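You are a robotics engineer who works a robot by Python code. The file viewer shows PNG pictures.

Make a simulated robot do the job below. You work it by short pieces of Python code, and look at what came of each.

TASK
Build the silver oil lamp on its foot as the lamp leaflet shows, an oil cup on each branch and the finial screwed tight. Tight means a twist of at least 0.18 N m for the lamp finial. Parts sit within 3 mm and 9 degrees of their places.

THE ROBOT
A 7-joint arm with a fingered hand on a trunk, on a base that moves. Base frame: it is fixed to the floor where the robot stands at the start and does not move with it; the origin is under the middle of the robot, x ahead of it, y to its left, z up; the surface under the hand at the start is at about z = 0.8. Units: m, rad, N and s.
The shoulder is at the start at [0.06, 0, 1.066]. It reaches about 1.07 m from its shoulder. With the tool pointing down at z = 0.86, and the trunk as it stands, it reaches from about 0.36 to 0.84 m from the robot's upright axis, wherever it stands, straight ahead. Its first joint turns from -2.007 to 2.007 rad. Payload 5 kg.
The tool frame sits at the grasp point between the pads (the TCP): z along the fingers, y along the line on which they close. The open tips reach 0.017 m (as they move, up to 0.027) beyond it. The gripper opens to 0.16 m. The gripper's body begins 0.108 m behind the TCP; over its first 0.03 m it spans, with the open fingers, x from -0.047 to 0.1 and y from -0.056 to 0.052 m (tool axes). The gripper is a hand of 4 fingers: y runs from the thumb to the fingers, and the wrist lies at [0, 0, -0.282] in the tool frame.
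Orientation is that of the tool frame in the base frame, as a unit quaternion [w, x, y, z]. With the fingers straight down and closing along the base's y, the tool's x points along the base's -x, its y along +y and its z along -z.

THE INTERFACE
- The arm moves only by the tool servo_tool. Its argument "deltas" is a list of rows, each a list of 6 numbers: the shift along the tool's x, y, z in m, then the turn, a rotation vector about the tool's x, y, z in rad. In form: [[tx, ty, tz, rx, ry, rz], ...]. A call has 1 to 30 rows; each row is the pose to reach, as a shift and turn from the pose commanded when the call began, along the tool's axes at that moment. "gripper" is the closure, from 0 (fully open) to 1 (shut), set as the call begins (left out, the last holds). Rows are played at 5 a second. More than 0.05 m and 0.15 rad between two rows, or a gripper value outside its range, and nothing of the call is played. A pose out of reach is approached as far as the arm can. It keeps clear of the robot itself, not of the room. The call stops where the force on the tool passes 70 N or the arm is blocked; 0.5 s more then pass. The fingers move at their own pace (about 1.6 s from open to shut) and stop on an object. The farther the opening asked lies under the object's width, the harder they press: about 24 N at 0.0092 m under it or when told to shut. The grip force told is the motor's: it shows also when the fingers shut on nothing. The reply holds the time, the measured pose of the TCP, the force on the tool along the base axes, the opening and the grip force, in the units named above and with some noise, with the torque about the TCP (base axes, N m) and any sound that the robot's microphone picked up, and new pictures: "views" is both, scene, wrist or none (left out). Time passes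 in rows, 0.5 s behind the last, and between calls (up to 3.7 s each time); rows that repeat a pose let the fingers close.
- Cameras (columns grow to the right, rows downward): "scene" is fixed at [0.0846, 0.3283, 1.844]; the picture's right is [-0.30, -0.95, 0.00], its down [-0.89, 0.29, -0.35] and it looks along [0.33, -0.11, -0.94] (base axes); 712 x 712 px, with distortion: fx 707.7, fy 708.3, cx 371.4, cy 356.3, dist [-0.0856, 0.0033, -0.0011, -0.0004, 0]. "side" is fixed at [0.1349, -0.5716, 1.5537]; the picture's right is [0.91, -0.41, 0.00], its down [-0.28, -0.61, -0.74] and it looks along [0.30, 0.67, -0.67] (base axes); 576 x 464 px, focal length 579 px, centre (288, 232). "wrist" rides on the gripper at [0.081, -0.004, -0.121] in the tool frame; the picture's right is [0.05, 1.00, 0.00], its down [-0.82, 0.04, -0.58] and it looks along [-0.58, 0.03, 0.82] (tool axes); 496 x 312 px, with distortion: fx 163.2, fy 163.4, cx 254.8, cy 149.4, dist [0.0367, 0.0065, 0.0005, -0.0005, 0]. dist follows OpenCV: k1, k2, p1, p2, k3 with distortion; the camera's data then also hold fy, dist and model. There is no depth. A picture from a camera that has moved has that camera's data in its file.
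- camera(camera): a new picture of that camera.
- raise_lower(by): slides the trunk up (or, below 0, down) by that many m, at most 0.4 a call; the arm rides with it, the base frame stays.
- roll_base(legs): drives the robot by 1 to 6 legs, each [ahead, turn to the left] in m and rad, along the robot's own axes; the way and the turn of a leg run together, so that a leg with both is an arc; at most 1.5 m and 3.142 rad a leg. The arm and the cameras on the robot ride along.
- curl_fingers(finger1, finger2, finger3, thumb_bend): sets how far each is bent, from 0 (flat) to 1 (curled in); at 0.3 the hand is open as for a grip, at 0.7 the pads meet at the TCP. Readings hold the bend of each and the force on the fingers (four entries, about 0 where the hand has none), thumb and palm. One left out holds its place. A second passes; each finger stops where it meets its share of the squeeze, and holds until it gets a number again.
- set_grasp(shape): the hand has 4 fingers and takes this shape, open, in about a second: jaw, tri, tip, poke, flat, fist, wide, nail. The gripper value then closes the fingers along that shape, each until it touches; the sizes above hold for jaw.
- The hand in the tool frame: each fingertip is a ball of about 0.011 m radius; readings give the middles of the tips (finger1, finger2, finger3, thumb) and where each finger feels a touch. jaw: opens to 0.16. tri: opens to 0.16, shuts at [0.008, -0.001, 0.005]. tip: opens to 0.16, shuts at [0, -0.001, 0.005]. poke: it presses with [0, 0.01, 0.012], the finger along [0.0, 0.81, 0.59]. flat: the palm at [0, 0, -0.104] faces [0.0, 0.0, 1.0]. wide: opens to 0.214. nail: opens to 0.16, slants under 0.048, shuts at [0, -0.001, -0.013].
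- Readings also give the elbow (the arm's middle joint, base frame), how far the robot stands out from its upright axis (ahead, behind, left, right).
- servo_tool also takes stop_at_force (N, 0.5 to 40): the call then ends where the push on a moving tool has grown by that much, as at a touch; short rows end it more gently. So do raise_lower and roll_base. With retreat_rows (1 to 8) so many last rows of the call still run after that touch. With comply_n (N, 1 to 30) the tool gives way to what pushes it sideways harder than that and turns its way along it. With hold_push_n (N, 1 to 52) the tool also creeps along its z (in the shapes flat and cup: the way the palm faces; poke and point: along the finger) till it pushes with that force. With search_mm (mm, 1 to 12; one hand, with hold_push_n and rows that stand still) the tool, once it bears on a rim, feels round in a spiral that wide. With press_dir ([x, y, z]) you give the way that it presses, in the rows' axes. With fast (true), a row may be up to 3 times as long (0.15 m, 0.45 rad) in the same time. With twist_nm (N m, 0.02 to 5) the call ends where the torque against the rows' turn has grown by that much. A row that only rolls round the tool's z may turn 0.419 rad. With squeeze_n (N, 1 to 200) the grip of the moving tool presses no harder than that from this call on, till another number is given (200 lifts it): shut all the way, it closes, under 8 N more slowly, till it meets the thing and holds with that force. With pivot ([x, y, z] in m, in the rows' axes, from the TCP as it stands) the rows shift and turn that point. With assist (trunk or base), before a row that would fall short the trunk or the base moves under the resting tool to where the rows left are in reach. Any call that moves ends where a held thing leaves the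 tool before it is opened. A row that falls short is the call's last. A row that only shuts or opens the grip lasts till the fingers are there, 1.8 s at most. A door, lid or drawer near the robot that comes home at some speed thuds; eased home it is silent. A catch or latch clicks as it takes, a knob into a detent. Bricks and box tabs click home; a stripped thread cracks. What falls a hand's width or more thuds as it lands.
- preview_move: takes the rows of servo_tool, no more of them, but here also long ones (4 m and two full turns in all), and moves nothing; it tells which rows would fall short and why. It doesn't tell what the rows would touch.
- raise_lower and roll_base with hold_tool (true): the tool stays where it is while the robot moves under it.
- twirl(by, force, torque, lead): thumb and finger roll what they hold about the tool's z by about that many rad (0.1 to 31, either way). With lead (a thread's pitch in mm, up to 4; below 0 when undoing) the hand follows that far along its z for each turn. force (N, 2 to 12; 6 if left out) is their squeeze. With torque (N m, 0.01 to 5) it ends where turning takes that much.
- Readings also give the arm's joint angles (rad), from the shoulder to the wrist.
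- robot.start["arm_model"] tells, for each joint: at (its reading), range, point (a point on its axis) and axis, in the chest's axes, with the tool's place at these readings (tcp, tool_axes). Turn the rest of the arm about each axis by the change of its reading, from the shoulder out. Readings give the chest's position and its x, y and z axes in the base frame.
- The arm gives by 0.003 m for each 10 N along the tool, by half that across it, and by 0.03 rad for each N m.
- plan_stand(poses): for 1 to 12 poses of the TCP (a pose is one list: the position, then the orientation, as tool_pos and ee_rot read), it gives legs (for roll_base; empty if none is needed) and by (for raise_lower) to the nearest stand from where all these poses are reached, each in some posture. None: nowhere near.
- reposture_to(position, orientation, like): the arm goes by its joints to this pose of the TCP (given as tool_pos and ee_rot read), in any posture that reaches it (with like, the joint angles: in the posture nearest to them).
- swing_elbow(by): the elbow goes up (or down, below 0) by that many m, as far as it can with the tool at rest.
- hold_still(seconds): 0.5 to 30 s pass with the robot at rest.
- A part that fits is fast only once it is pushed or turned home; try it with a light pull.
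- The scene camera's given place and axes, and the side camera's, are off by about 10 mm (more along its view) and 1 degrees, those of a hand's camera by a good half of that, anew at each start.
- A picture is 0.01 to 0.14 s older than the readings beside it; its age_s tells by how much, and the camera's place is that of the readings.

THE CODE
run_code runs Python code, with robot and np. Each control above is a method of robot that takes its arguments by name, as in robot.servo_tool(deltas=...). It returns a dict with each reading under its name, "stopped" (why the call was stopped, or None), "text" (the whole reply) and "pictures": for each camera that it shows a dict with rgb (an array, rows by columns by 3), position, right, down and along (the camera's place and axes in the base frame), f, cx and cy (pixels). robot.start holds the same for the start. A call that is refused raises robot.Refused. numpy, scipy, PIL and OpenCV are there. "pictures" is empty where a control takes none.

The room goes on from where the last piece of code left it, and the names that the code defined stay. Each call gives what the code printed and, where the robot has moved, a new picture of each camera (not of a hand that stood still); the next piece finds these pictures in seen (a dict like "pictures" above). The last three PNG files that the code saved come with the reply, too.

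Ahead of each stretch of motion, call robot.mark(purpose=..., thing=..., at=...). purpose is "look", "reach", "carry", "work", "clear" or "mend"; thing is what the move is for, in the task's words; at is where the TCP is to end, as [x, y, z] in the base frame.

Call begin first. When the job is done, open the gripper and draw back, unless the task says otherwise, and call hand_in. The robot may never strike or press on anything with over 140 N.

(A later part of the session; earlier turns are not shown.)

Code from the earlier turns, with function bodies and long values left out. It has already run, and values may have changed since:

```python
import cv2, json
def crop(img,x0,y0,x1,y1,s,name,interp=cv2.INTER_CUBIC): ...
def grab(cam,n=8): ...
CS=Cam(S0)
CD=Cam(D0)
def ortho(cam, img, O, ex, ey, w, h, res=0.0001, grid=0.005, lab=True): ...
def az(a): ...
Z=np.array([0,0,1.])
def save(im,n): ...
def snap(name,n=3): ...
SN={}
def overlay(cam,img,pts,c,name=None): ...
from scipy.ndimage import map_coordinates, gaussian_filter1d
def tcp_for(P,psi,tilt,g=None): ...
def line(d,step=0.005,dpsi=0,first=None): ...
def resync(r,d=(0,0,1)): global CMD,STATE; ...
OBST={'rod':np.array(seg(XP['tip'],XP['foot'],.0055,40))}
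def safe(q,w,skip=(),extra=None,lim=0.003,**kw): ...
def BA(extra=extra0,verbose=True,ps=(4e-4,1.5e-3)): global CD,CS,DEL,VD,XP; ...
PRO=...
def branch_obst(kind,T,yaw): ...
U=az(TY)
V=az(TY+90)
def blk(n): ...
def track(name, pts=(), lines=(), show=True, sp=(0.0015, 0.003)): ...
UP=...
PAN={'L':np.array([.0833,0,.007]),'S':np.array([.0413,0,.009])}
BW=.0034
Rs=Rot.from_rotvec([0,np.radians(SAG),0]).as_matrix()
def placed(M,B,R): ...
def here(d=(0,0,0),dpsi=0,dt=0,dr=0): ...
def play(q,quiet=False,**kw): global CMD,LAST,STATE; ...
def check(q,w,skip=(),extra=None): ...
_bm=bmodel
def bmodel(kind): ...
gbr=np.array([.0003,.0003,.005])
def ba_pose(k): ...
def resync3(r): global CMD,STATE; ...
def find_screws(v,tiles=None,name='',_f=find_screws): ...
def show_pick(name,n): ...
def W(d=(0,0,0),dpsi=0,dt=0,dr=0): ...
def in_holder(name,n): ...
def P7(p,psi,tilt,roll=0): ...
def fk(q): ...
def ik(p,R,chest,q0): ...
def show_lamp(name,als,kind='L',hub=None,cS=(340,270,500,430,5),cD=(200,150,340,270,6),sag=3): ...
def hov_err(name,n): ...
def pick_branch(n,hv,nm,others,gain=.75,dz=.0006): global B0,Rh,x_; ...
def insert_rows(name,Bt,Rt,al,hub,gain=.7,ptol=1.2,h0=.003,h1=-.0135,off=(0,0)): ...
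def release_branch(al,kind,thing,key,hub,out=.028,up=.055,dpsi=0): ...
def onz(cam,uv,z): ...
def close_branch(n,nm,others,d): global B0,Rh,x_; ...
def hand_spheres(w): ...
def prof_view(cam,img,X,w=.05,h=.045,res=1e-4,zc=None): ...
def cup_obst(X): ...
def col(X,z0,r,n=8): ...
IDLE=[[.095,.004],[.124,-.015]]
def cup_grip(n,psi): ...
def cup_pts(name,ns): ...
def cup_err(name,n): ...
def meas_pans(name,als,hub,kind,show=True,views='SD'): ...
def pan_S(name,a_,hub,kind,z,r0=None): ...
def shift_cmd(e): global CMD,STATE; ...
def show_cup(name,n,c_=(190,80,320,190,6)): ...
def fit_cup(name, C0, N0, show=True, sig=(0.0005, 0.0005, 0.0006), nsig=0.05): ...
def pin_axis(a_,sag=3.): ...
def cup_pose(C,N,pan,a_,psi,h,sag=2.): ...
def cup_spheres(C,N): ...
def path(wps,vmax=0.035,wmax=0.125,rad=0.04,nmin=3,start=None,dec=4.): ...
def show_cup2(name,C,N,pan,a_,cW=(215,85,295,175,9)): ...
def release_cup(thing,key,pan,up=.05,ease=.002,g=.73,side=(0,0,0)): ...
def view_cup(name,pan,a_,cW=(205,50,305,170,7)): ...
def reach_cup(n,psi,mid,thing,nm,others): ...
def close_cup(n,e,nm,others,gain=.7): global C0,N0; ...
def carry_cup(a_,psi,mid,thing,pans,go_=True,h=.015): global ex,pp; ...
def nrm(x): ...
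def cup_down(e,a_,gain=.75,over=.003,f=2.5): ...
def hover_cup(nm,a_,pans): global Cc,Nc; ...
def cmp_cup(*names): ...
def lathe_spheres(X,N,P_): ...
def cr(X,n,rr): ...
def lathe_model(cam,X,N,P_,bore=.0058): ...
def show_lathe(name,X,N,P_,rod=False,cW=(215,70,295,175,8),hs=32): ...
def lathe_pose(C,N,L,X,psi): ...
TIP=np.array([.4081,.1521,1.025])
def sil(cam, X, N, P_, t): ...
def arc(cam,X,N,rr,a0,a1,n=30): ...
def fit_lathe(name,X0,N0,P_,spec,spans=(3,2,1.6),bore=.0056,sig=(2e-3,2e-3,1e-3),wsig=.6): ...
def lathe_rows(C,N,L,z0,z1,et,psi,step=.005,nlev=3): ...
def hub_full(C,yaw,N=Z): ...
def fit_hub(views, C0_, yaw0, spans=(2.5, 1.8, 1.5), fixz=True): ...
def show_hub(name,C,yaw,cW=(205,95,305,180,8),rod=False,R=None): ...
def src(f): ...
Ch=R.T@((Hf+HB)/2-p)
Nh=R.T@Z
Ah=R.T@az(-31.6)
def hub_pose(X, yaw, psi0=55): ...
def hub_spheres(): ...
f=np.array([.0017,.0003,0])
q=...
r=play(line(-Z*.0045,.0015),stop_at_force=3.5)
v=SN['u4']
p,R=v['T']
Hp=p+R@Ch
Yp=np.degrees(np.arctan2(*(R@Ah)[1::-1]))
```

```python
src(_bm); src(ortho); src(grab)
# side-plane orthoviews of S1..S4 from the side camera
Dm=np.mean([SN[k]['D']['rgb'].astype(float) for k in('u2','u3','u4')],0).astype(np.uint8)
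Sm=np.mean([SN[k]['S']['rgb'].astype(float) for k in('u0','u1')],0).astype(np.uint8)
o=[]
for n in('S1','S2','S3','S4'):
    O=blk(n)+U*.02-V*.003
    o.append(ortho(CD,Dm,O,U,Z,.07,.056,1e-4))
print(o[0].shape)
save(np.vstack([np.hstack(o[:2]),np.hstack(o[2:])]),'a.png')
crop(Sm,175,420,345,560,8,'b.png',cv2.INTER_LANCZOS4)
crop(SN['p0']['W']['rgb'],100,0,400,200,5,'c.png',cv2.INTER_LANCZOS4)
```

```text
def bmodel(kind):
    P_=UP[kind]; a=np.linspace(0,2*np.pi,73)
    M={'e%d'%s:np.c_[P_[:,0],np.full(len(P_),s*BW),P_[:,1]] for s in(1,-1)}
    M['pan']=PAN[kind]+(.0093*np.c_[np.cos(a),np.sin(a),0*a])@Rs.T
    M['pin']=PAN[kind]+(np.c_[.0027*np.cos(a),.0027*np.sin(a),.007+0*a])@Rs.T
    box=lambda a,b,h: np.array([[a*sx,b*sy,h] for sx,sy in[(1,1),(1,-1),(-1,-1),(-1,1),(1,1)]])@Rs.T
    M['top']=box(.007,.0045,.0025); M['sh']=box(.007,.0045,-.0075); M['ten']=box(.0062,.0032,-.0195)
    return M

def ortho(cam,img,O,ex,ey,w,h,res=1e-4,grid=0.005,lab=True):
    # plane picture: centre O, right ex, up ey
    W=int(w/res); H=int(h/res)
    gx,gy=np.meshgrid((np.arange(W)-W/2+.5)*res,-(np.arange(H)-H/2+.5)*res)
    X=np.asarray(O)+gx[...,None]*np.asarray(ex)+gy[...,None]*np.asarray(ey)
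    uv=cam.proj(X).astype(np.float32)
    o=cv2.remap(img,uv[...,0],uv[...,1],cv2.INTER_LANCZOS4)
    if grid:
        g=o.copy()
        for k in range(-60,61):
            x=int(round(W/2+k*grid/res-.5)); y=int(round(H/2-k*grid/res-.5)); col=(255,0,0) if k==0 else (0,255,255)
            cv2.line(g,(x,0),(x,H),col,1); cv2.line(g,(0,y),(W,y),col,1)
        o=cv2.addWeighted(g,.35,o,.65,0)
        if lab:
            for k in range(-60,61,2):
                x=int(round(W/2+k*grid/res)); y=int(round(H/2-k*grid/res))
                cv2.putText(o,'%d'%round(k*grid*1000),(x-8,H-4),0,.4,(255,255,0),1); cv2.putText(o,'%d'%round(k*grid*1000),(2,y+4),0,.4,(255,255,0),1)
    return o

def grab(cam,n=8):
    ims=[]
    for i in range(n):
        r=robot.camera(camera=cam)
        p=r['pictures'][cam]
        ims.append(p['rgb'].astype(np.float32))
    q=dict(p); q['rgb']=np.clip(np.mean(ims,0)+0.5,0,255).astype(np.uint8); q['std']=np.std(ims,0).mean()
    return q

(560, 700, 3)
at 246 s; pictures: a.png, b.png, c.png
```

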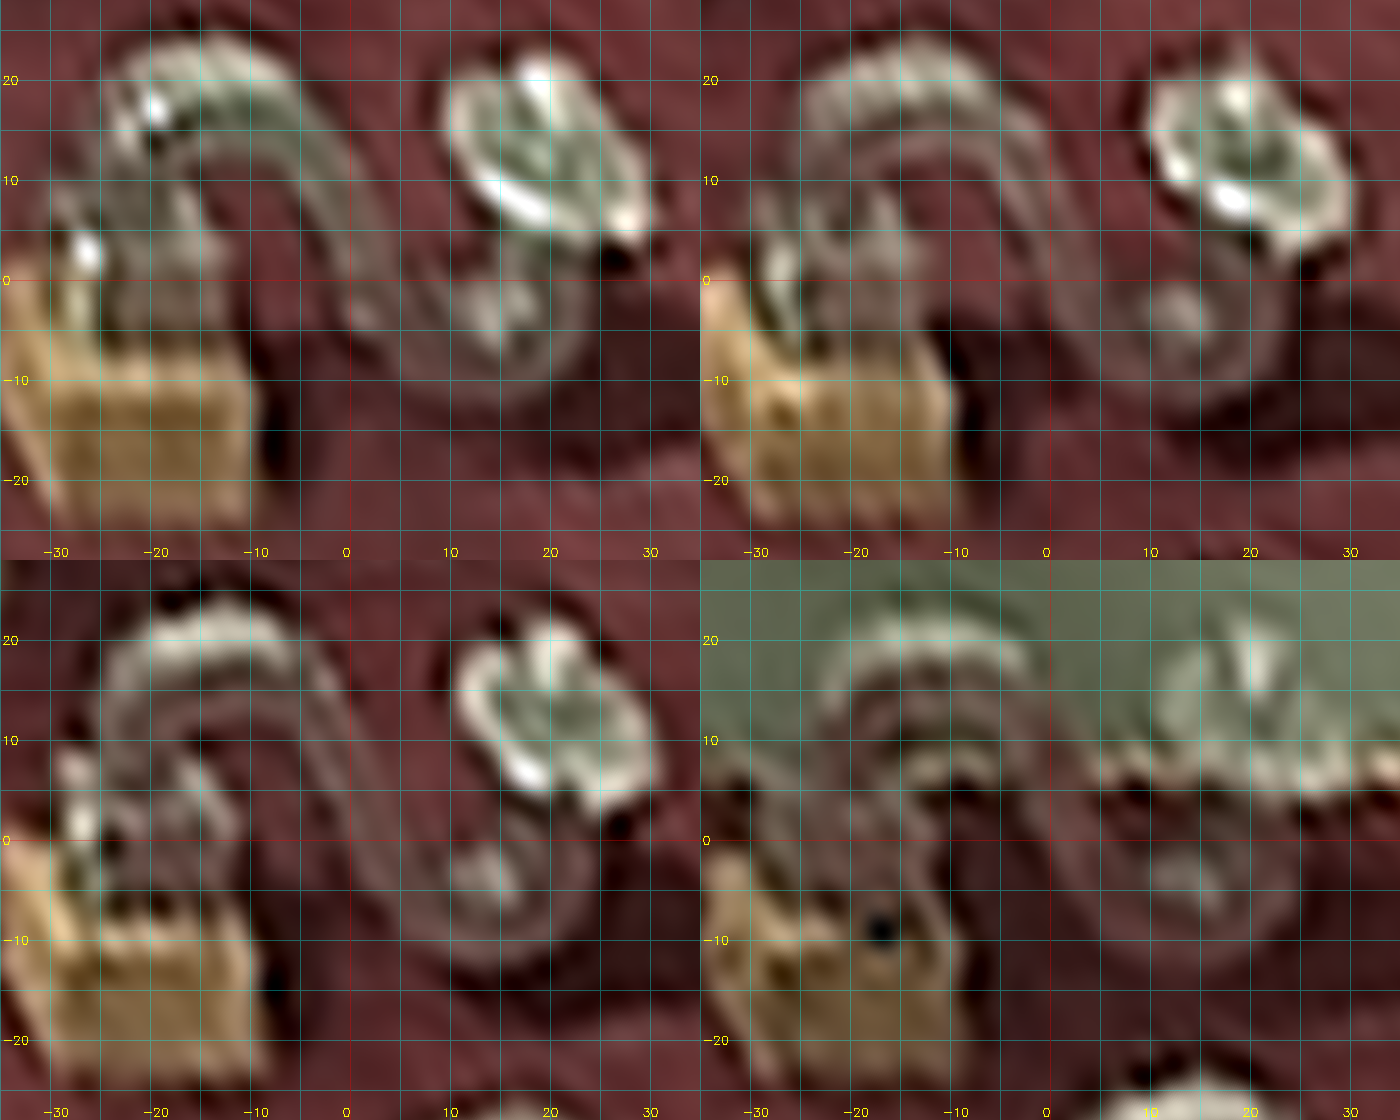

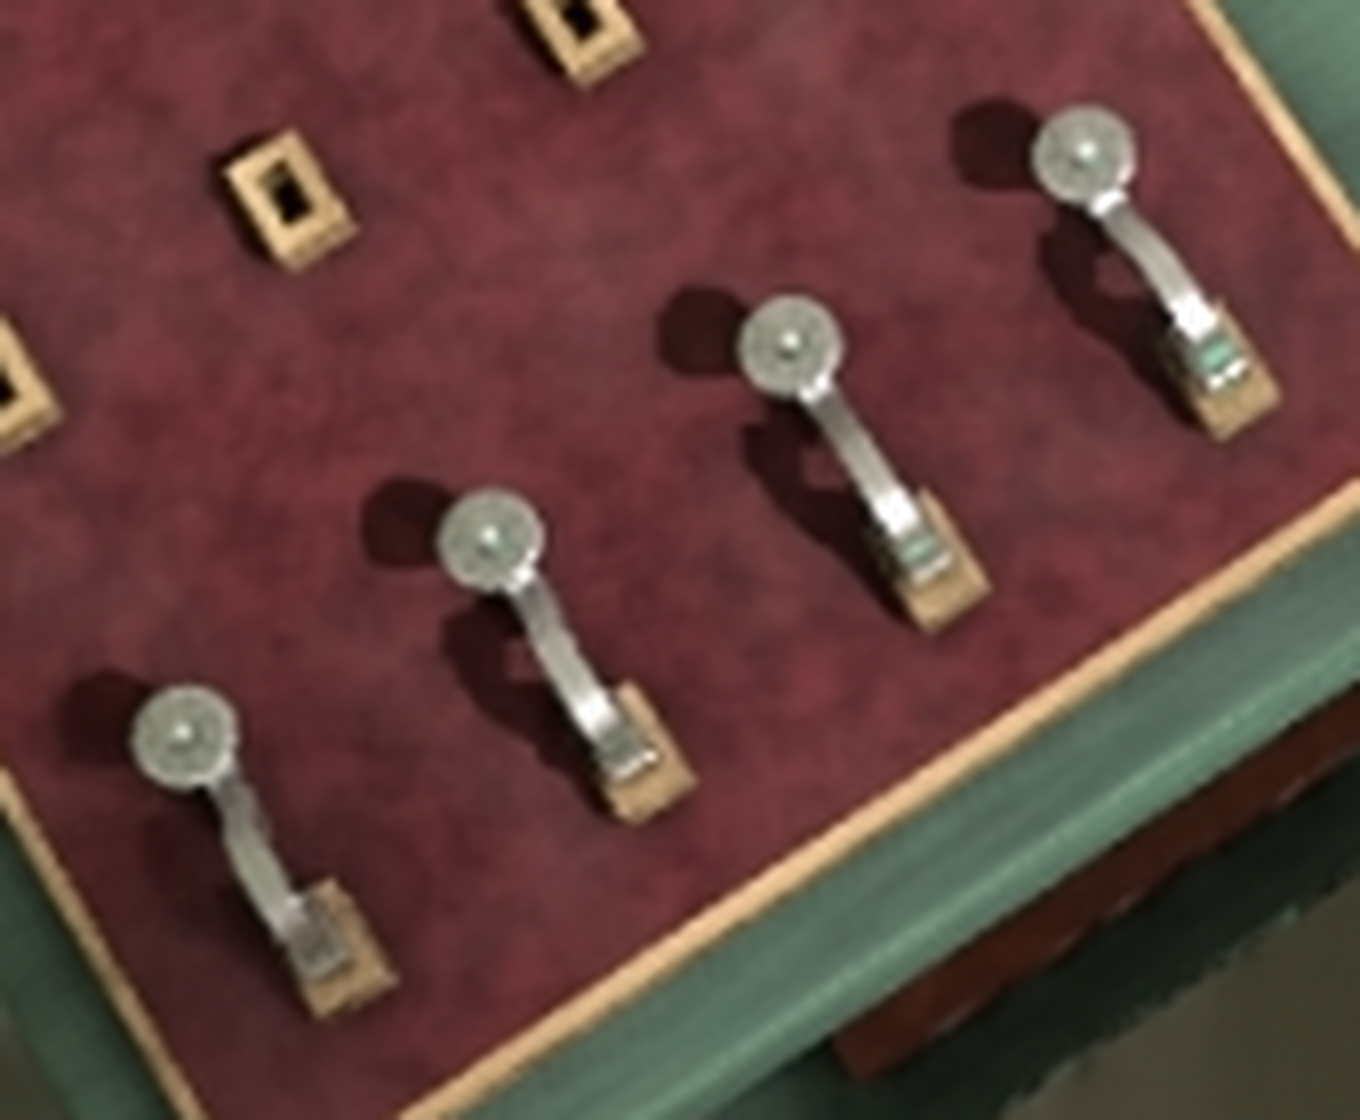

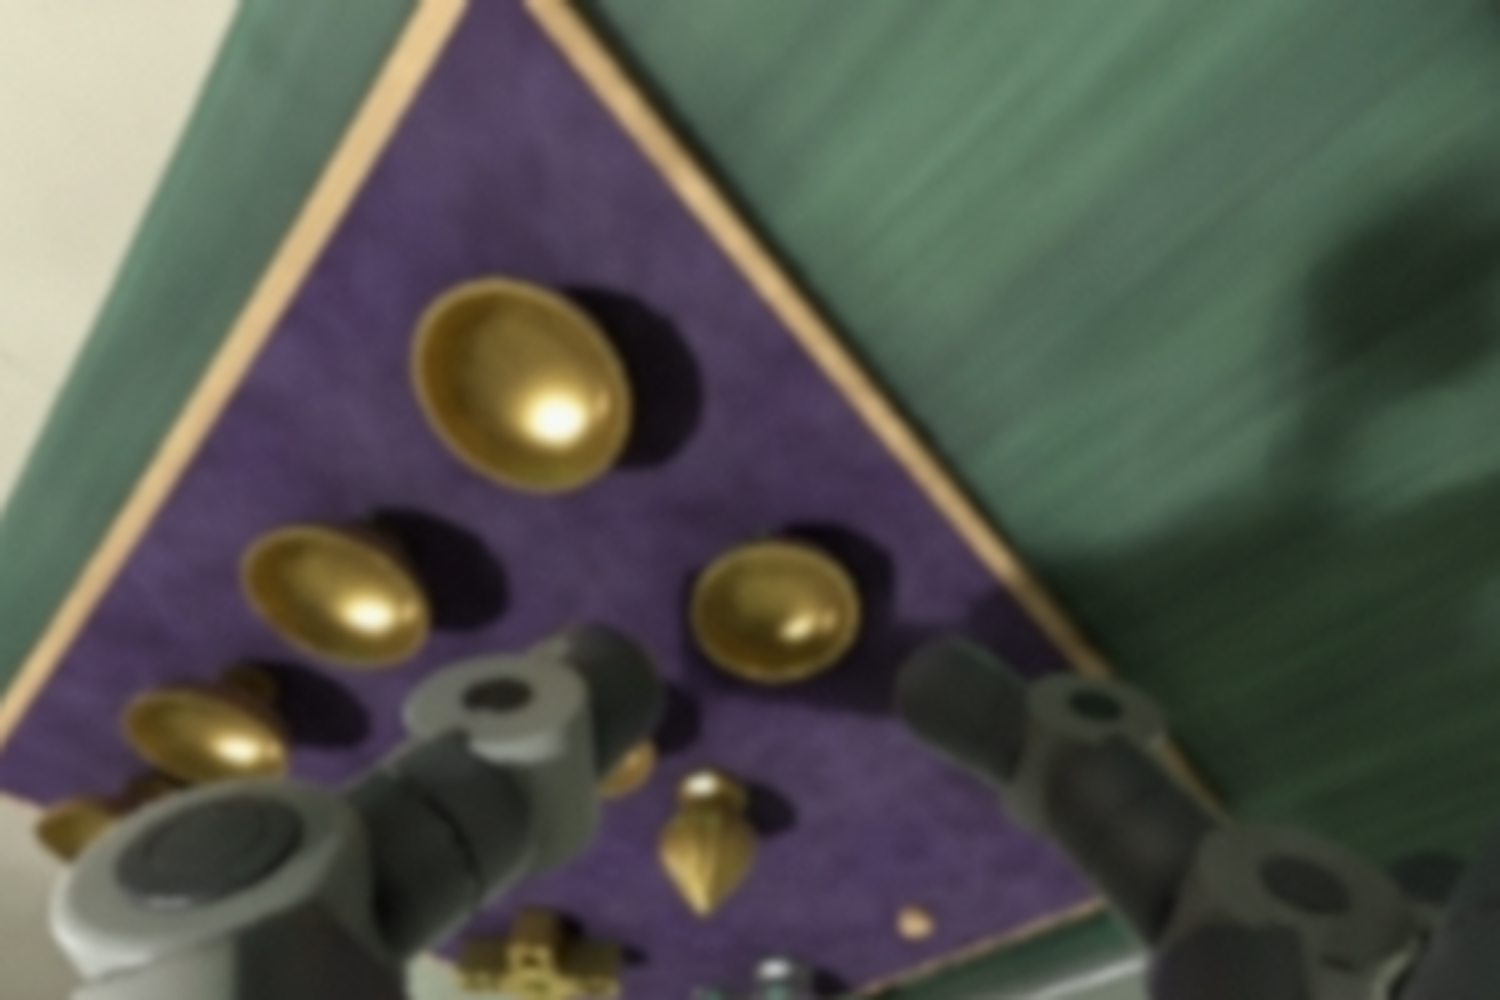

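```python
def offs(P_,t):
    T=np.gradient(P_,axis=0); T/=np.linalg.norm(T,axis=1)[:,None]; return P_+t*np.c_[-T[:,1],T[:,0]]
R2=Rs[np.ix_([0,2],[0,2])]
def mkS(t=.0022,sx=.0405/.0829,dz=0):
    C=offs(UP['L'],-t)@R2   # unsag
    C=C*np.array([sx,1])+[0,dz]
    C=np.c_[gaussian_filter1d(C[:,0],1.2,mode='nearest'),gaussian_filter1d(C[:,1],1.2,mode='nearest')]
    return offs(C@R2.T,t),offs(C@R2.T,-t)
print('L pan unsagged',Rs.T@PAN['L'],'S',Rs.T@PAN['S'],'BW',BW)
UP['S'],LOS=mkS()
o=[];o2=[]
for n in('S1','S2','S3'):
    M=placed(bmodel('S'),blk(n),np.c_[U,V,Z]); M['lo']=blk(n)+np.c_[LOS[:,0],np.full(len(LOS),-BW),LOS[:,1]]@np.c_[U,V,Z].T
    u=np.round(CD.proj(blk(n)+U*.022+Z*.003)).astype(int); c_=(u[0]-20,u[1]-16,u[0]+20,u[1]+16,13)
    o.append(np.vstack([overlay(CD,Dm,{k:M[k] for k in('e1','e-1','lo','pan','top','sh')},c_),overlay(CD,Dm,{},c_)]))
    u=np.round(CS.proj(blk(n)+U*.022+Z*.003)).astype(int); c_=(u[0]-20,u[1]-22,u[0]+20,u[1]+22,13)
    o2.append(np.vstack([overlay(CS,Sm,{k:M[k] for k in('e1','e-1','pan','top','sh')},c_),overlay(CS,Sm,{},c_)]))
save(np.hstack(o),'a.png'); save(np.hstack(o2),'b.png')
```

```text
L pan unsagged [0.0829 0.     0.0109] S [0.0408 0.     0.0109] BW 0.0034
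at 246 s; pictures: a.png, b.png
```

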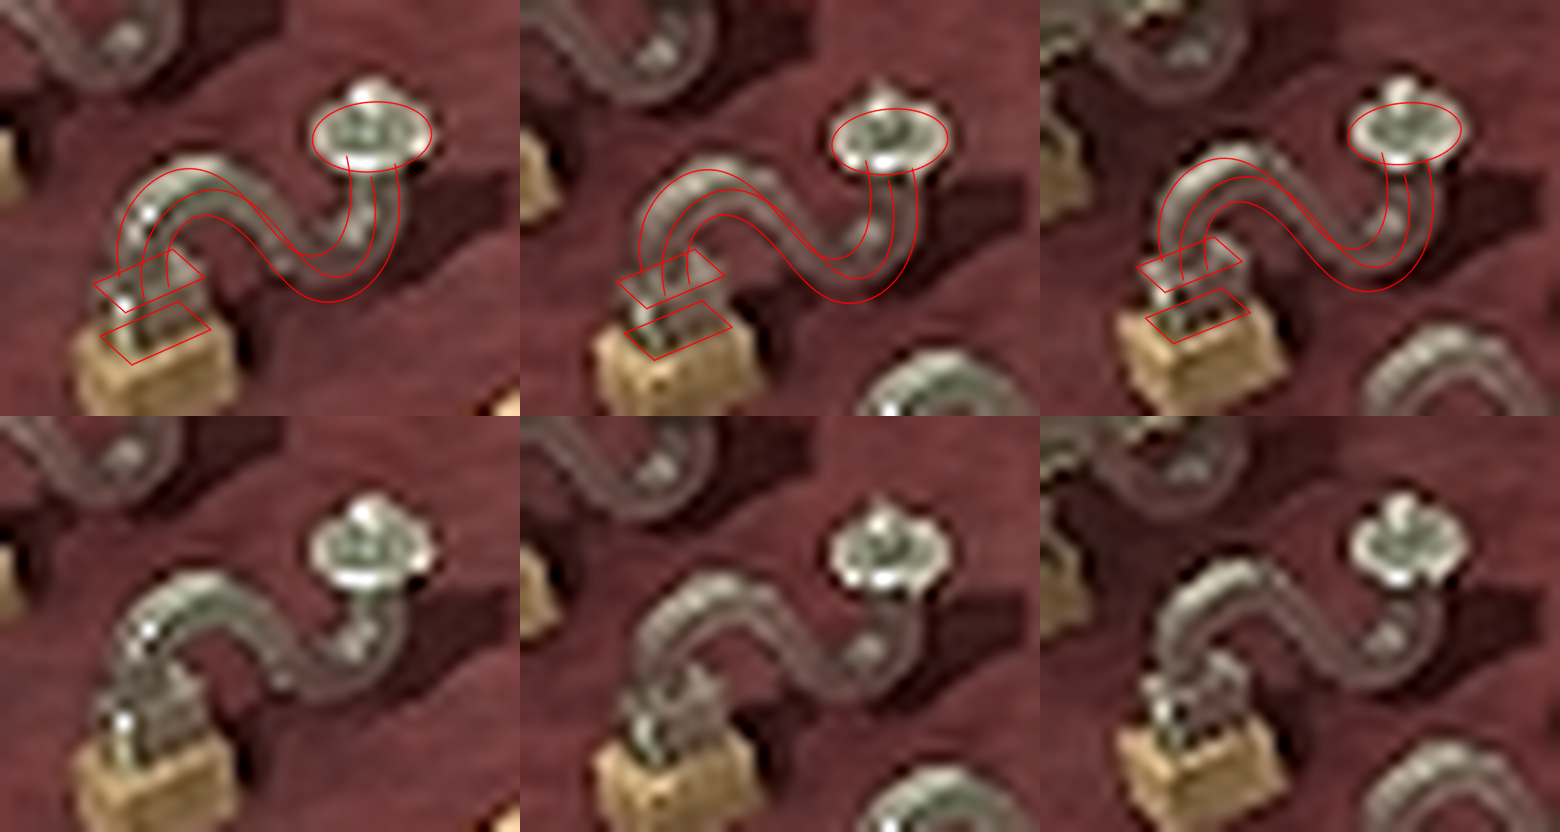

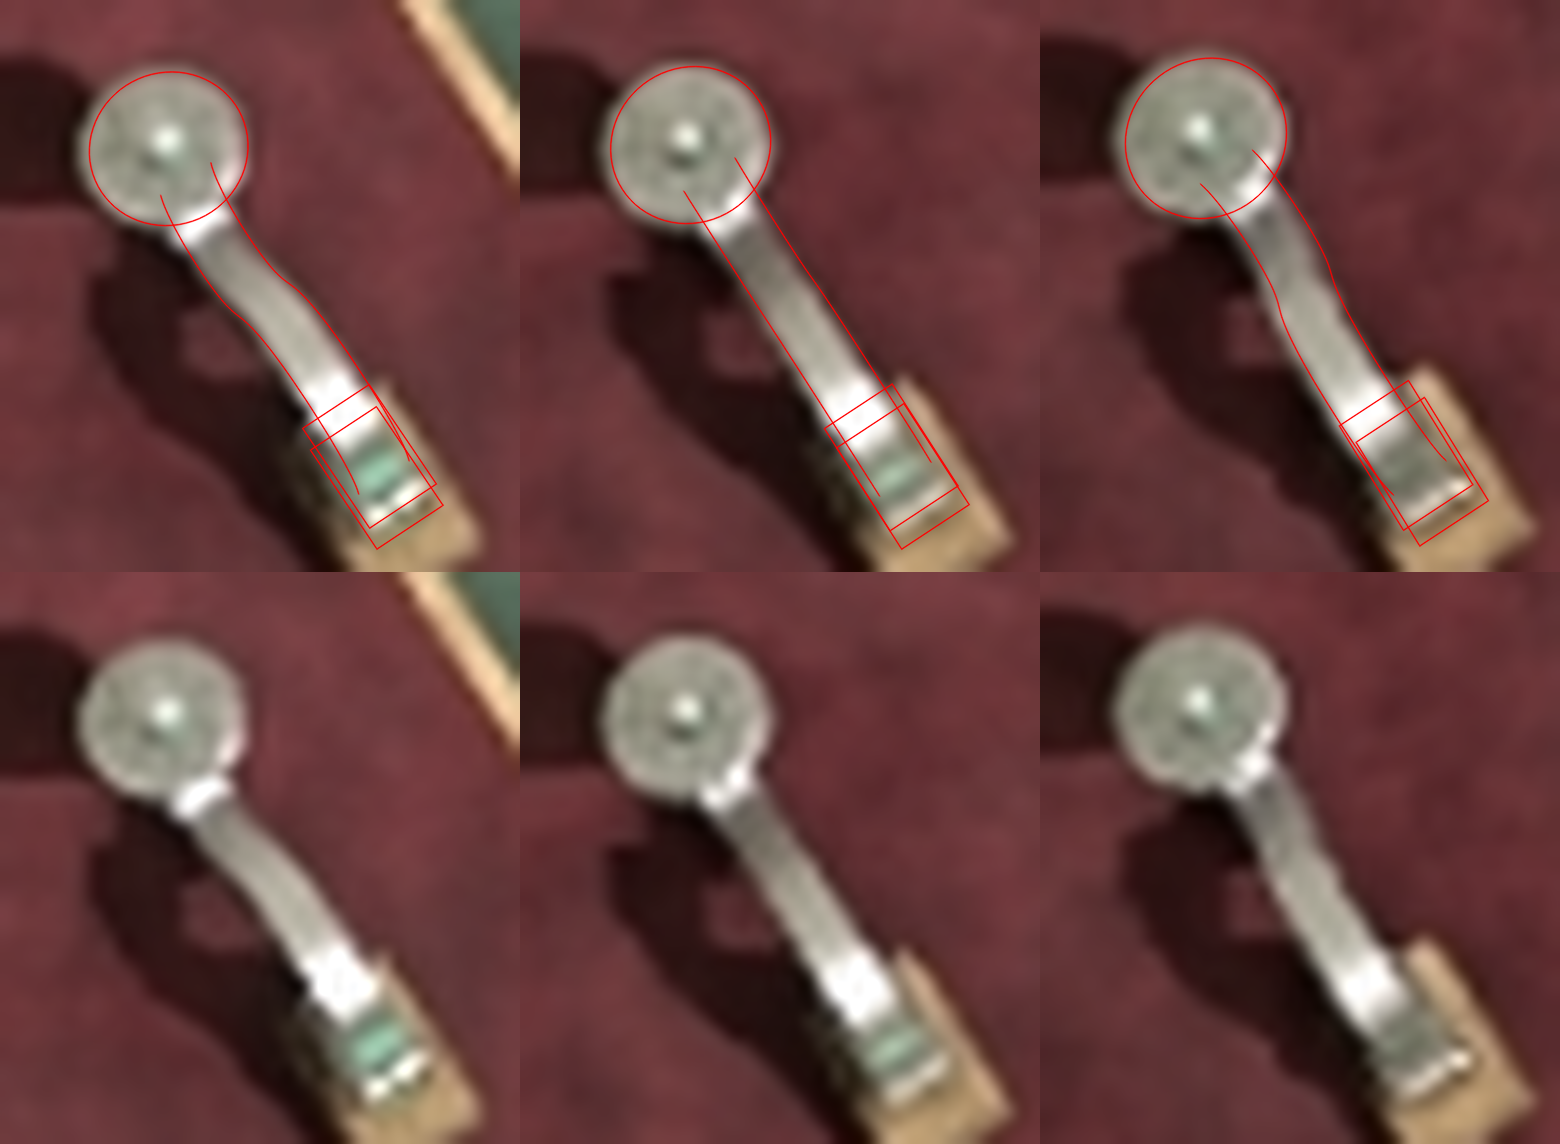

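```python
S0=SN['b1']['S']['rgb']; D0=SN['b1']['D']['rgb']
rows=[]
for names,im in((('L1','L2','L3','L4'),S0),(('S1','S2','S3','S4'),Sm)):
    rows.append(np.hstack([ortho(CS,im,np.r_[blk(n)[:2],.8365],-V,U,.03,.04,8e-5) for n in names]))
save(np.vstack(rows),'a.png')
rows=[]
for names,im in((('L1','L2','L3','L4'),robot.start['pictures']['side']['rgb']),(('S1','S2','S3','S4'),Dm)):
    rows.append(np.hstack([ortho(CD,im,np.r_[blk(n)[:2],.834]-V*.0045,U,Z,.036,.05,1e-4) for n in names]))
save(np.vstack(rows),'b.png')
```

```text
at 246 s; pictures: a.png, b.png
```

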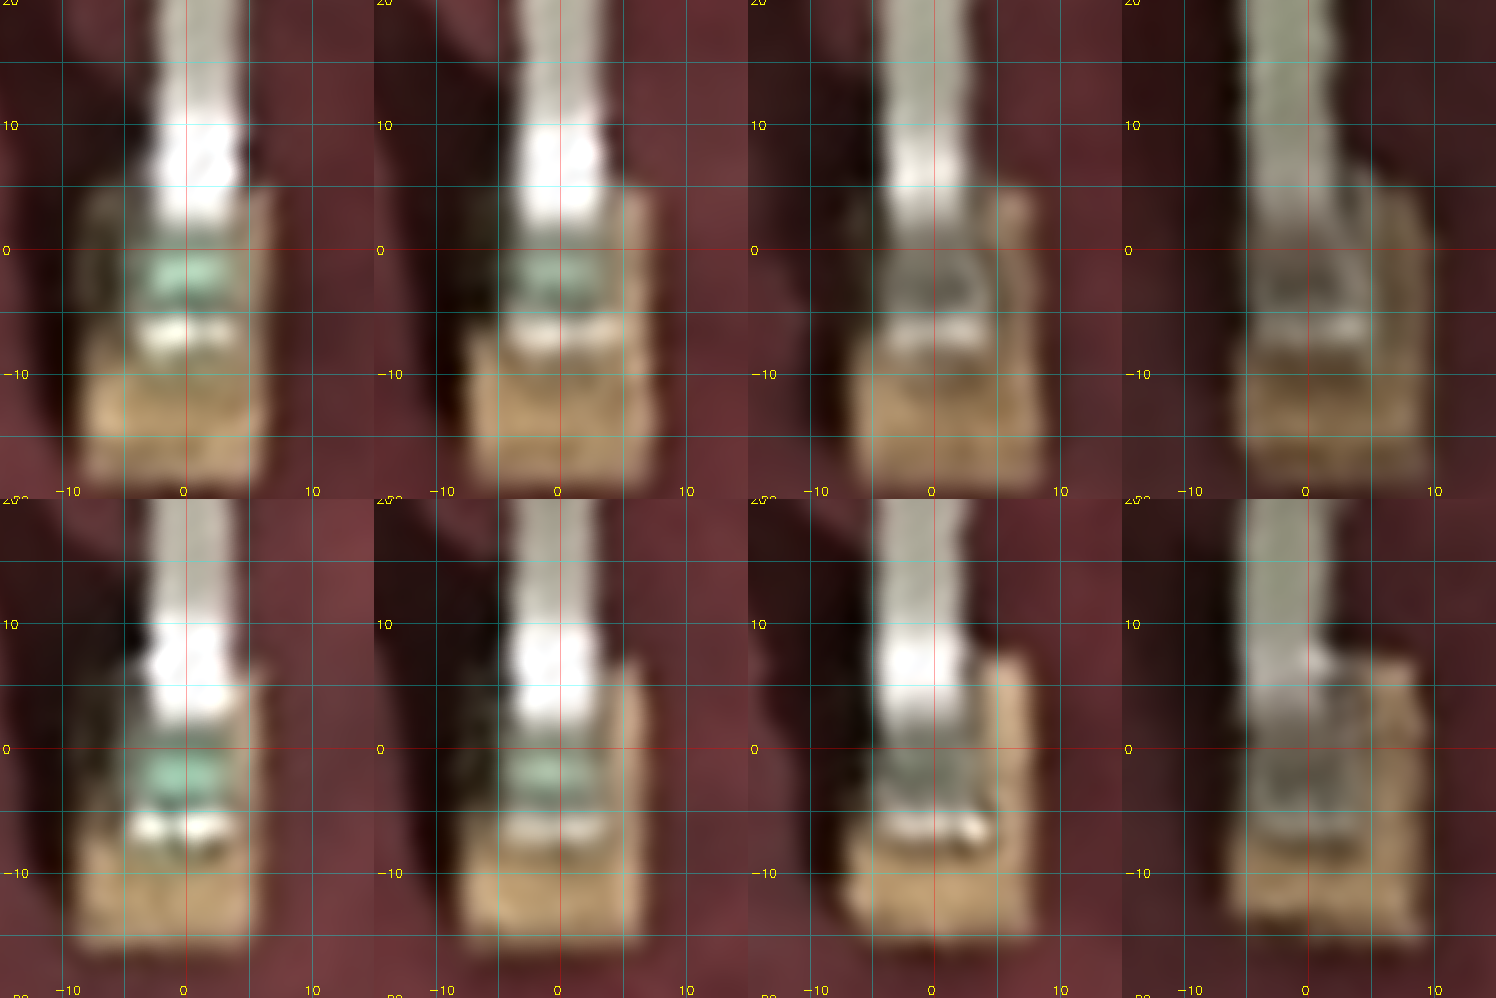

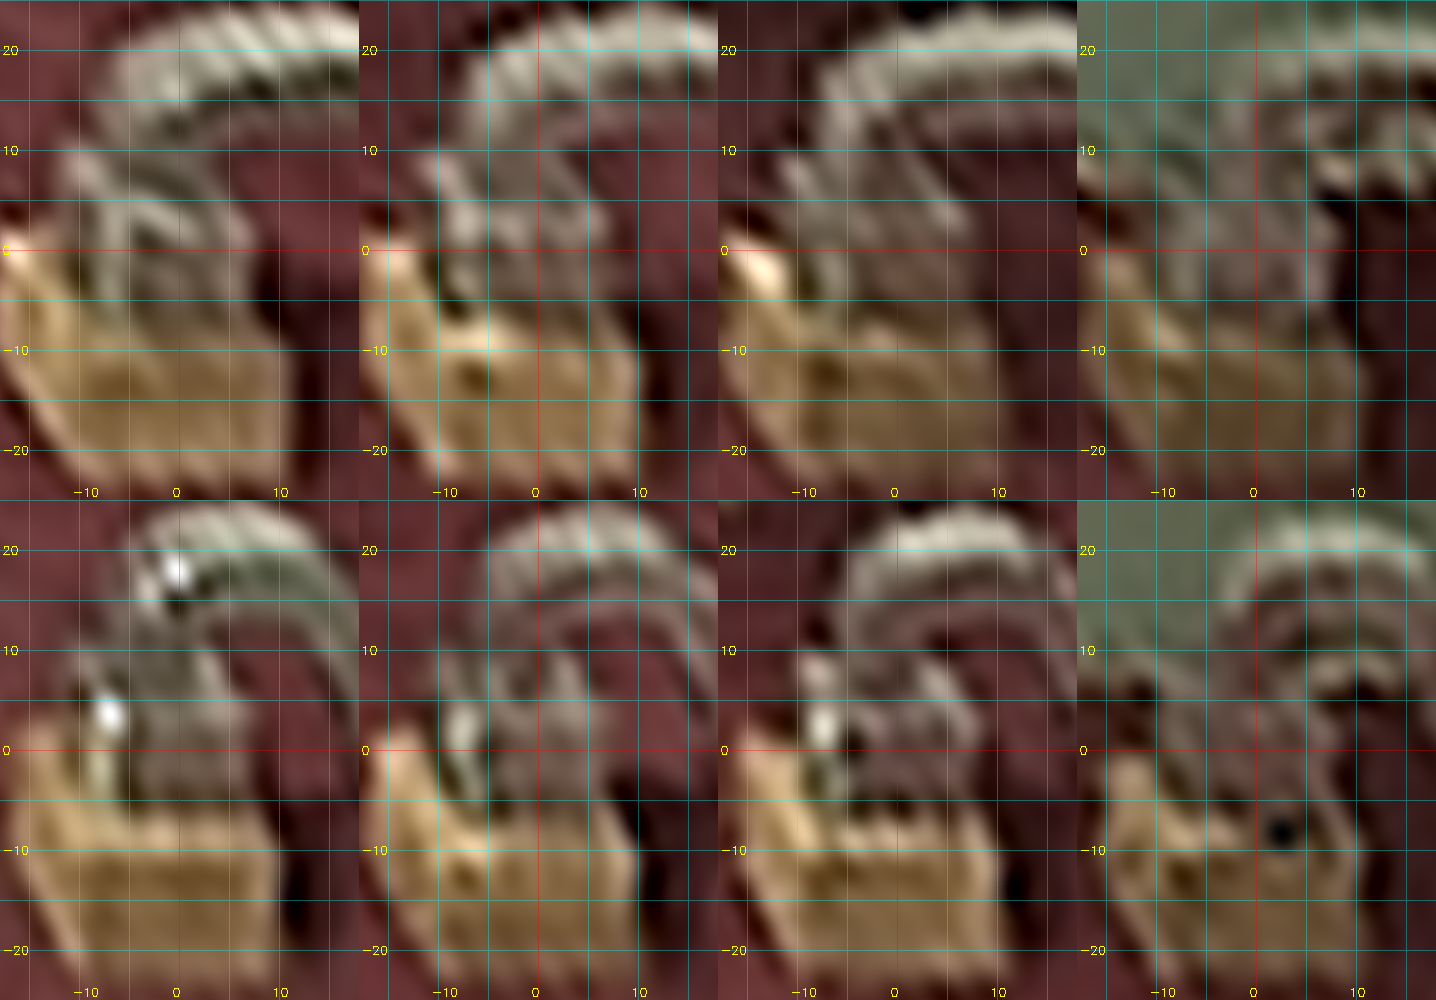

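```python
for n in('S1','S2','S3','S4'): XP[n]=XP[n]+V*.0003
PAN['S']=np.array([.0410,0,.0085])
def blk(n): return XP[n]-U*.0833-Z*.007 if n[0]=='L' else XP[n]-U*.0410-Z*.0085
P_,LOS=mkS(sx=.0402/.0829); bump=.0008*np.exp(-((P_[:,0]-.012)/.012)**2); UP['S']=P_+np.c_[bump,0*bump]
C=offs(UP['S'],-.0022)[::4]@R2; PRO['S']=np.vstack([[0,0],C+[0,.0075],[.0405,.017],[.0405,.024]])
HUB2=np.r_[TIP[:2],.9777]; HY2=9.8
def hub_obst(C,yaw): return np.array([np.r_[C+az(yaw+90*k)*r_-Z*d,.0065] for k in range(4) for r_ in(.008,.016,.024) for d in(.0065,.012)])
print(OBST['hub'][:5], OBST['S1'][:3], OBST['S1'].shape)
OBST['hub2']=hub_obst(HUB2,HY2)
for n in('S1','S2','S3','S4'): OBST[n]=branch_obst('S',blk(n)-Z*.0075,15.8)
for tilt in(0,8,14,20,26):
    print('tilt',tilt)
    for i,n in enumerate(('S1','S2','S3','S4')):
        p=tcp_for(blk(n),15.8,tilt,gbr); sk=tuple('S%d'%k for k in range(1,i+2))
        print(' ',n,check([np.r_[p,15.8,tilt,0],np.r_[p+Z*.03,15.8,tilt,0]],.03,skip=sk))
    sv=dict(OBST)
    for al in(10,-80,190,100):
        T=HUB2+az(al)*.0198; p=tcp_for(T+Z*.0075,al,tilt,gbr)
        print('  place',al,check([np.r_[p,al,tilt,0],np.r_[p+Z*.02,al,tilt,0]],.009),'| open',check([np.r_[p,al,tilt,0]],.03,skip=('hub2',)))
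        OBST['T%d'%al]=branch_obst('S',T,al)
    OBST.clear(); OBST.update(sv)
```

```text
[0.0, 0.015, 0.005], [0.404, 0.171, 1.0]), 'vase': (0.0177, [0.0, 0.015, 0.005], [0.404, 0.171, 0.99]), 'hub2': (0.0026, [0.0, 0.015, 0.005], [0.404, 0.171, 0.99]), 'T10': (0.0019, [0.0, 0.032, -0.017], [0.404, 0.171, 0.99]), 'T190': (0.002, [0.0, -0.032, -0.017], [0.404, 0.171, 0.99])} | open {'rod': (0.0148, [0.0, 0.026, 0.005], [0.404, 0.171, 0.99]), 'T10': (0.003, [0.0, 0.026, 0.005], [0.404, 0.171, 0.99]), 'T190': (0.0032, [0.0, -0.028, 0.005], [0.404, 0.171, 0.99])}
tilt 8
  S1 {'S2': (0.0038, [0.0, -0.042, -0.017], [0.302, 0.322, 0.839]), 'B1': (0.0062, [0.03, 0.081, -0.064], [0.302, 0.322, 0.854]), 'K1': (-0.0028, [0.03, 0.081, -0.064], [0.302, 0.322, 0.869])}
  S2 {'S3': (0.0039, [0.0, -0.042, -0.017], [0.285, 0.384, 0.839])}
  S3 {'S4': (0.0039, [0.0, -0.042, -0.017], [0.267, 0.445, 0.839])}
  S4 {}
  place 10 {'rod': (0.0073, [0.0, 0.015, 0.005], [0.428, 0.156, 0.99]), 'vase': (0.0177, [0.0, 0.015, 0.005], [0.428, 0.156, 0.99]), 'hub2': (0.0026, [0.0, 0.015, 0.005], [0.428, 0.156, 0.99])} | open {'rod': (0.0148, [0.0, 0.026, 0.005], [0.428, 0.156, 0.99])}
  place -80 {'rod': (0.0075, [0.0, 0.015, 0.005], [0.412, 0.132, 1.0]), 'vase': (0.0177, [0.0, 0.015, 0.005], [0.412, 0.132, 0.99]), 'hub2': (0.0026, [0.0, 0.015, 0.005], [0.412, 0.132, 0.99]), 'T10': (0.0022, [0.0, -0.018, 0.005], [0.412, 0.132, 0.99])} | open {'rod': (0.015, [0.0, 0.026, 0.005], [0.412, 0.132, 0.99]), 'T10': (0.0032, [0.0, -0.028, 0.005], [0.412, 0.132, 0.99])}
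  place 190 {'rod': (0.0075, [0.0, 0.015, 0.005], [0.388, 0.148, 0.99]), 'vase': (0.0177, [0.0, 0.015, 0.005], [0.388, 0.148, 0.99]), 'hub2': (0.0026, [0.0, 0.015, 0.005], [0.388, 0.148, 0.99]), 'T-80': (0.0022, [0.0, -0.018, 0.005], [0.388, 0.148, 0.99])} | open {'rod': (0.015, [0.0, 0.026, 0.005], [0.388, 0.148, 0.99]), 'T-80': (0.0032, [0.0, -0.028, 0.005], [0.388, 0.148, 0.99])}
  place 100 {'rod': (0.0074, [0.0, 0.015, 0.005], [0.404, 0.172, 1.0]), 'vase': (0.0177, [0.0, 0.015, 0.005], [0.404, 0.172, 0.99]), 'hub2': (0.0026, [0.0, 0.015, 0.005], [0.404, 0.172, 0.99]), 'T10': (0.0029, [0.0, 0.015, 0.005], [0.404, 0.172, 0.99]), 'T190': (0.0022, [0.0, -0.018, 0.005], [0.404, 0.172, 0.99])} | open {'rod': (0.0148, [0.0, 0.026, 0.005], [0.404, 0.172, 0.99]), 'T10': (0.003, [0.0, 0.026, 0.005], [0.404, 0.172, 0.99]), 'T190': (0.0032, [0.0, -0.028, 0.005], [0.404, 0.172, 0.99])}
tilt 14
  S1 {'S2': (0.0035, [0.0, -0.046, -0.025], [0.303, 0.322, 0.839]), 'B1': (0.0005, [0.03, 0.088, -0.056], [0.303, 0.322, 0.869]), 'K1': (-0.0076, [0.03, 0.074, -0.072], [0.303, 0.322, 0.869])}
  S2 {'S3': (0.0036, [0.0, -0.046, -0.025], [0.286, 0.384, 0.839])}
  S3 {'S4': (0.0037, [0.0, -0.046, -0.025], [0.268, 0.445, 0.839])}
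  S4 {}
  place 10 {'rod': (0.0073, [0.0, 0.015, 0.005], [0.428, 0.156, 0.99]), 'vase': (0.0177, [0.0, 0.015, 0.005], [0.428, 0.156, 0.99]), 'hub2': (0.0026, [0.0, 0.015, 0.005], [0.428, 0.156, 0.99])} | open {'rod': (0.0148, [0.0, 0.026, 0.005], [0.428, 0.156, 0.99])}
  place -80 {'rod': (0.0075, [0.0, 0.015, 0.005], [0.412, 0.132, 1.0]), 'vase': (0.0177, [0.0, 0.015, 0.005], [0.412, 0.132, 0.99]), 'hub2': (0.0026, [0.0, 0.015, 0.005], [0.412, 0.132, 0.99]), 'T10': (0.0022, [0.0, -0.018, 0.005], [0.412, 0.132, 0.99])} | open {'rod': (0.015, [0.0, 0.026, 0.005], [0.412, 0.132, 0.99]), 'T10': (0.0032, [0.0, -0.028, 0.005], [0.412, 0.132, 0.99])}
  place 190 {'rod': (0.0075, [0.0, 0.015, 0.005], [0.388, 0.148, 0.99]), 'vase': (0.0178, [0.0, 0.015, 0.005], [0.388, 0.148, 0.99]), 'hub2': (0.0026, [0.0, 0.015, 0.005], [0.388, 0.148, 0.99]), 'T-80': (0.0022, [0.0, -0.018, 0.005], [0.388, 0.148, 0.99])} | open {'rod': (0.015, [0.0, 0.026, 0.005], [0.388, 0.148, 0.99]), 'T-80': (0.0032, [0.0, -0.028, 0.005], [0.388, 0.148, 0.99])}
  place 100 {'rod': (0.0074, [0.0, 0.015, 0.005], [0.404, 0.172, 1.0]), 'vase': (0.0177, [0.0, 0.015, 0.005], [0.404, 0.172, 0.99]), 'hub2': (0.0026, [0.0, 0.015, 0.005], [0.404, 0.172, 0.99]), 'T10': (0.0029, [0.0, 0.015, 0.005], [0.404, 0.172, 0.99]), 'T190': (0.0022, [0.0, -0.018, 0.005], [0.404, 0.172, 0.99])} | open {'rod': (0.0148, [0.0, 0.026, 0.005], [0.404, 0.172, 0.99]), 'T10': (0.003, [0.0, 0.026, 0.005], [0.404, 0.172, 0.99]), 'T190': (0.0032, [0.0, -0.028, 0.005], [0.404, 0.172, 0.99])}
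tilt 20
  S1 {'S2': (0.003, [0.0, -0.046, -0.025], [0.303, 0.322, 0.839]), 'B1': (-0.0043, [0.03, 0.088, -0.056], [0.303, 0.322, 0.869]), 'K1': (-0.0094, [0.03, 0.074, -0.072], [0.303, 0.322, 0.869])}
  S2 {'S3': (0.0032, [0.0, -0.046, -0.025], [0.286, 0.384, 0.839])}
  S3 {'S4': (0.0031, [0.0, -0.046, -0.025], [0.268, 0.445, 0.839])}
  S4 {}
  place 10 {'rod': (0.0073, [0.0, 0.015, 0.005], [0.429, 0.156, 0.99]), 'vase': (0.0178, [0.0, 0.015, 0.005], [0.429, 0.156, 0.99]), 'hub2': (0.0026, [0.0, 0.015, 0.005], [0.429, 0.156, 0.99])} | open {'rod': (0.0148, [0.0, 0.026, 0.005], [0.429, 0.156, 0.99])}
  place -80 {'rod': (0.0075, [0.0, 0.015, 0.005], [0.412, 0.131, 0.99]), 'vase': (0.0178, [0.0, 0.015, 0.005], [0.412, 0.131, 0.99]), 'hub2': (0.0026, [0.0, 0.015, 0.005], [0.412, 0.131, 0.99]), 'T10': (0.0022, [0.0, -0.018, 0.005], [0.412, 0.131, 0.99])} | open {'rod': (0.015, [0.0, 0.026, 0.005], [0.412, 0.131, 0.99]), 'T10': (0.0032, [0.0, -0.028, 0.005], [0.412, 0.131, 0.99])}
  place 190 {'rod': (0.0075, [0.0, 0.015, 0.005], [0.387, 0.148, 0.99]), 'vase': (0.0178, [0.0, 0.015, 0.005], [0.387, 0.148, 0.99]), 'hub2': (0.0026, [0.0, 0.015, 0.005], [0.387, 0.148, 0.99]), 'T-80': (0.0022, [0.0, -0.018, 0.005], [0.387, 0.148, 0.99])} | open {'rod': (0.015, [0.0, 0.026, 0.005], [0.387, 0.148, 0.99]), 'T-80': (0.0032, [0.0, -0.028, 0.005], [0.387, 0.148, 0.99])}
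  place 100 {'rod': (0.0074, [0.0, 0.015, 0.005], [0.404, 0.173, 1.0]), 'vase': (0.0178, [0.0, 0.015, 0.005], [0.404, 0.173, 0.99]), 'hub2': (0.0026, [0.0, 0.015, 0.005], [0.404, 0.173, 0.99]), 'T10': (0.0029, [0.0, 0.015, 0.005], [0.404, 0.173, 0.99]), 'T190': (0.0022, [0.0, -0.018, 0.005], [0.404, 0.173, 0.99])} | open {'rod': (0.0148, [0.0, 0.026, 0.005], [0.404, 0.173, 0.99]), 'T10': (0.003, [0.0, 0.026, 0.005], [0.404, 0.173, 0.99]), 'T190': (0.0032, [0.0, -0.028, 0.005], [0.404, 0.173, 0.99])}
tilt 26
  S1 {'S2': (0.0027, [0.0, -0.046, -0.025], [0.304, 0.322, 0.839]), 'B1': (-0.0088, [0.03, 0.081, -0.064], [0.304, 0.322, 0.869]), 'K1': (-0.008, [0.03, 0.081, -0.064], [0.304, 0.322, 0.869])}
  S2 {'S3': (0.003, [0.0, -0.046, -0.025], [0.287, 0.384, 0.839])}
  S3 {'S4': (0.0029, [0.0, -0.046, -0.025], [0.269, 0.446, 0.839])}
  S4 {}
  place 10 {'rod': (0.0074, [0.0, 0.015, 0.005], [0.429, 0.156, 1.0]), 'vase': (0.0178, [0.0, 0.015, 0.005], [0.429, 0.156, 0.99]), 'hub2': (0.0027, [0.0, 0.015, 0.005], [0.429, 0.156, 0.99])} | open {'rod': (0.0148, [0.0, 0.026, 0.005], [0.429, 0.156, 0.99])}
  place -80 {'rod': (0.0075, [0.0, 0.015, 0.005], [0.412, 0.131, 0.99]), 'vase': (0.0178, [0.0, 0.015, 0.005], [0.412, 0.131, 0.99]), 'hub2': (0.0027, [0.0, 0.015, 0.005], [0.412, 0.131, 0.99]), 'T10': (0.0022, [0.0, -0.018, 0.005], [0.412, 0.131, 0.99])} | open {'rod': (0.015, [0.0, 0.026, 0.005], [0.412, 0.131, 0.99]), 'T10': (0.0033, [0.0, -0.028, 0.005], [0.412, 0.131, 0.99])}
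  place 190 {'rod': (0.0076, [0.0, 0.015, 0.005], [0.387, 0.148, 1.0]), 'vase': (0.0178, [0.0, 0.015, 0.005], [0.387, 0.148, 0.99]), 'hub2': (0.0027, [0.0, 0.015, 0.005], [0.387, 0.148, 0.99]), 'T-80': (0.0022, [0.0, -0.018, 0.005], [0.387, 0.148, 0.99])} | open {'rod': (0.015, [0.0, 0.026, 0.005], [0.387, 0.148, 0.99]), 'T-80': (0.0033, [0.0, -0.028, 0.005], [0.387, 0.148, 0.99])}
  place 100 {'rod': (0.0074, [0.0, 0.015, 0.005], [0.404, 0.173, 0.99]), 'vase': (0.0178, [0.0, 0.015, 0.005], [0.404, 0.173, 0.99]), 'hub2': (0.0027, [0.0, 0.015, 0.005], [0.404, 0.173, 0.99]), 'T10': (0.0029, [0.0, 0.015, 0.005], [0.404, 0.173, 0.99]), 'T190': (0.0022, [0.0, -0.018, 0.005], [0.404, 0.173, 0.99])} | open {'rod': (0.0148, [0.0, 0.026, 0.005], [0.404, 0.173, 0.99]), 'T10': (0.003, [0.0, 0.026, 0.005], [0.404, 0.173, 0.99]), 'T190': (0.0033, [0.0, -0.028, 0.005], [0.404, 0.173, 0.99])}
at 246 s; pictures: none, as the robot has not moved
```

```python
def show_hand(name,w,cam='D',half=75,s=6):
    v=SN[name]; p,R=v['T']; H=hand_spheres(w); c={'D':CD,'S':CS}[cam]; u=np.round(c.proj(p+R@np.array([0,.04,-.06]))).astype(int)
    c_=(max(0,u[0]-half),max(0,u[1]-half),u[0]+half,u[1]+half,s); M={}
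    for i,h in enumerate(H):
        if abs(abs(h[0])-.03)<1e-4 and h[3]==.013 and i%2==0:
            X=p+R@h[:3]; d=X-c.t; d/=np.linalg.norm(d); e1=np.cross(d,Z); e1/=np.linalg.norm(e1); e2=np.cross(d,e1); a=np.linspace(0,6.29,20)[:,None]
            M[i]=X+h[3]*(np.cos(a)*e1+np.sin(a)*e2)
    return overlay(c,v[cam]['rgb'],M,c_)
print(IDLE)
save(np.hstack([show_hand('u4',.023,half=65),show_hand('t5' if 'T' in SN['t5'] else 't4',.047,half=65)]),'a.png')
for tilt in(-8,-4,0,4,8):
    p=tcp_for(blk('S1'),15.8,tilt,gbr)
    print(tilt,[{k:x[0] for k,x in check([np.r_[p+d,15.8,tilt,0]],.03,skip=('S1','S2')).items()} for d in(0*Z,Z*.016,Z*.03,Z*.03-U*.02,Z*.06-U*.04)])
```

```text
[[0.095, 0.004], [0.124, -0.015]]
-8 [{}, {'K1': 0.017}, {'K1': 0.014}, {}, {}]
-4 [{'K1': 0.0184}, {'B1': 0.0186, 'K1': 0.0128}, {'B1': 0.0187, 'K1': 0.0099}, {}, {}]
0 [{'B1': 0.017, 'K1': 0.0141}, {'B1': 0.0144, 'K1': 0.0084}, {'B1': 0.0151, 'K1': 0.0057}, {}, {}]
4 [{'B1': 0.0133, 'K1': 0.0109}, {'B1': 0.0107, 'K1': 0.0047}, {'B1': 0.0114, 'K1': 0.001}, {}, {}]
8 [{'B1': 0.0098, 'K1': 0.0083}, {'B1': 0.0061, 'K1': 0.0017}, {'B1': 0.0069, 'K1': -0.0028}, {'K1': 0.0165}, {}]
at 246 s; pictures: a.png
```

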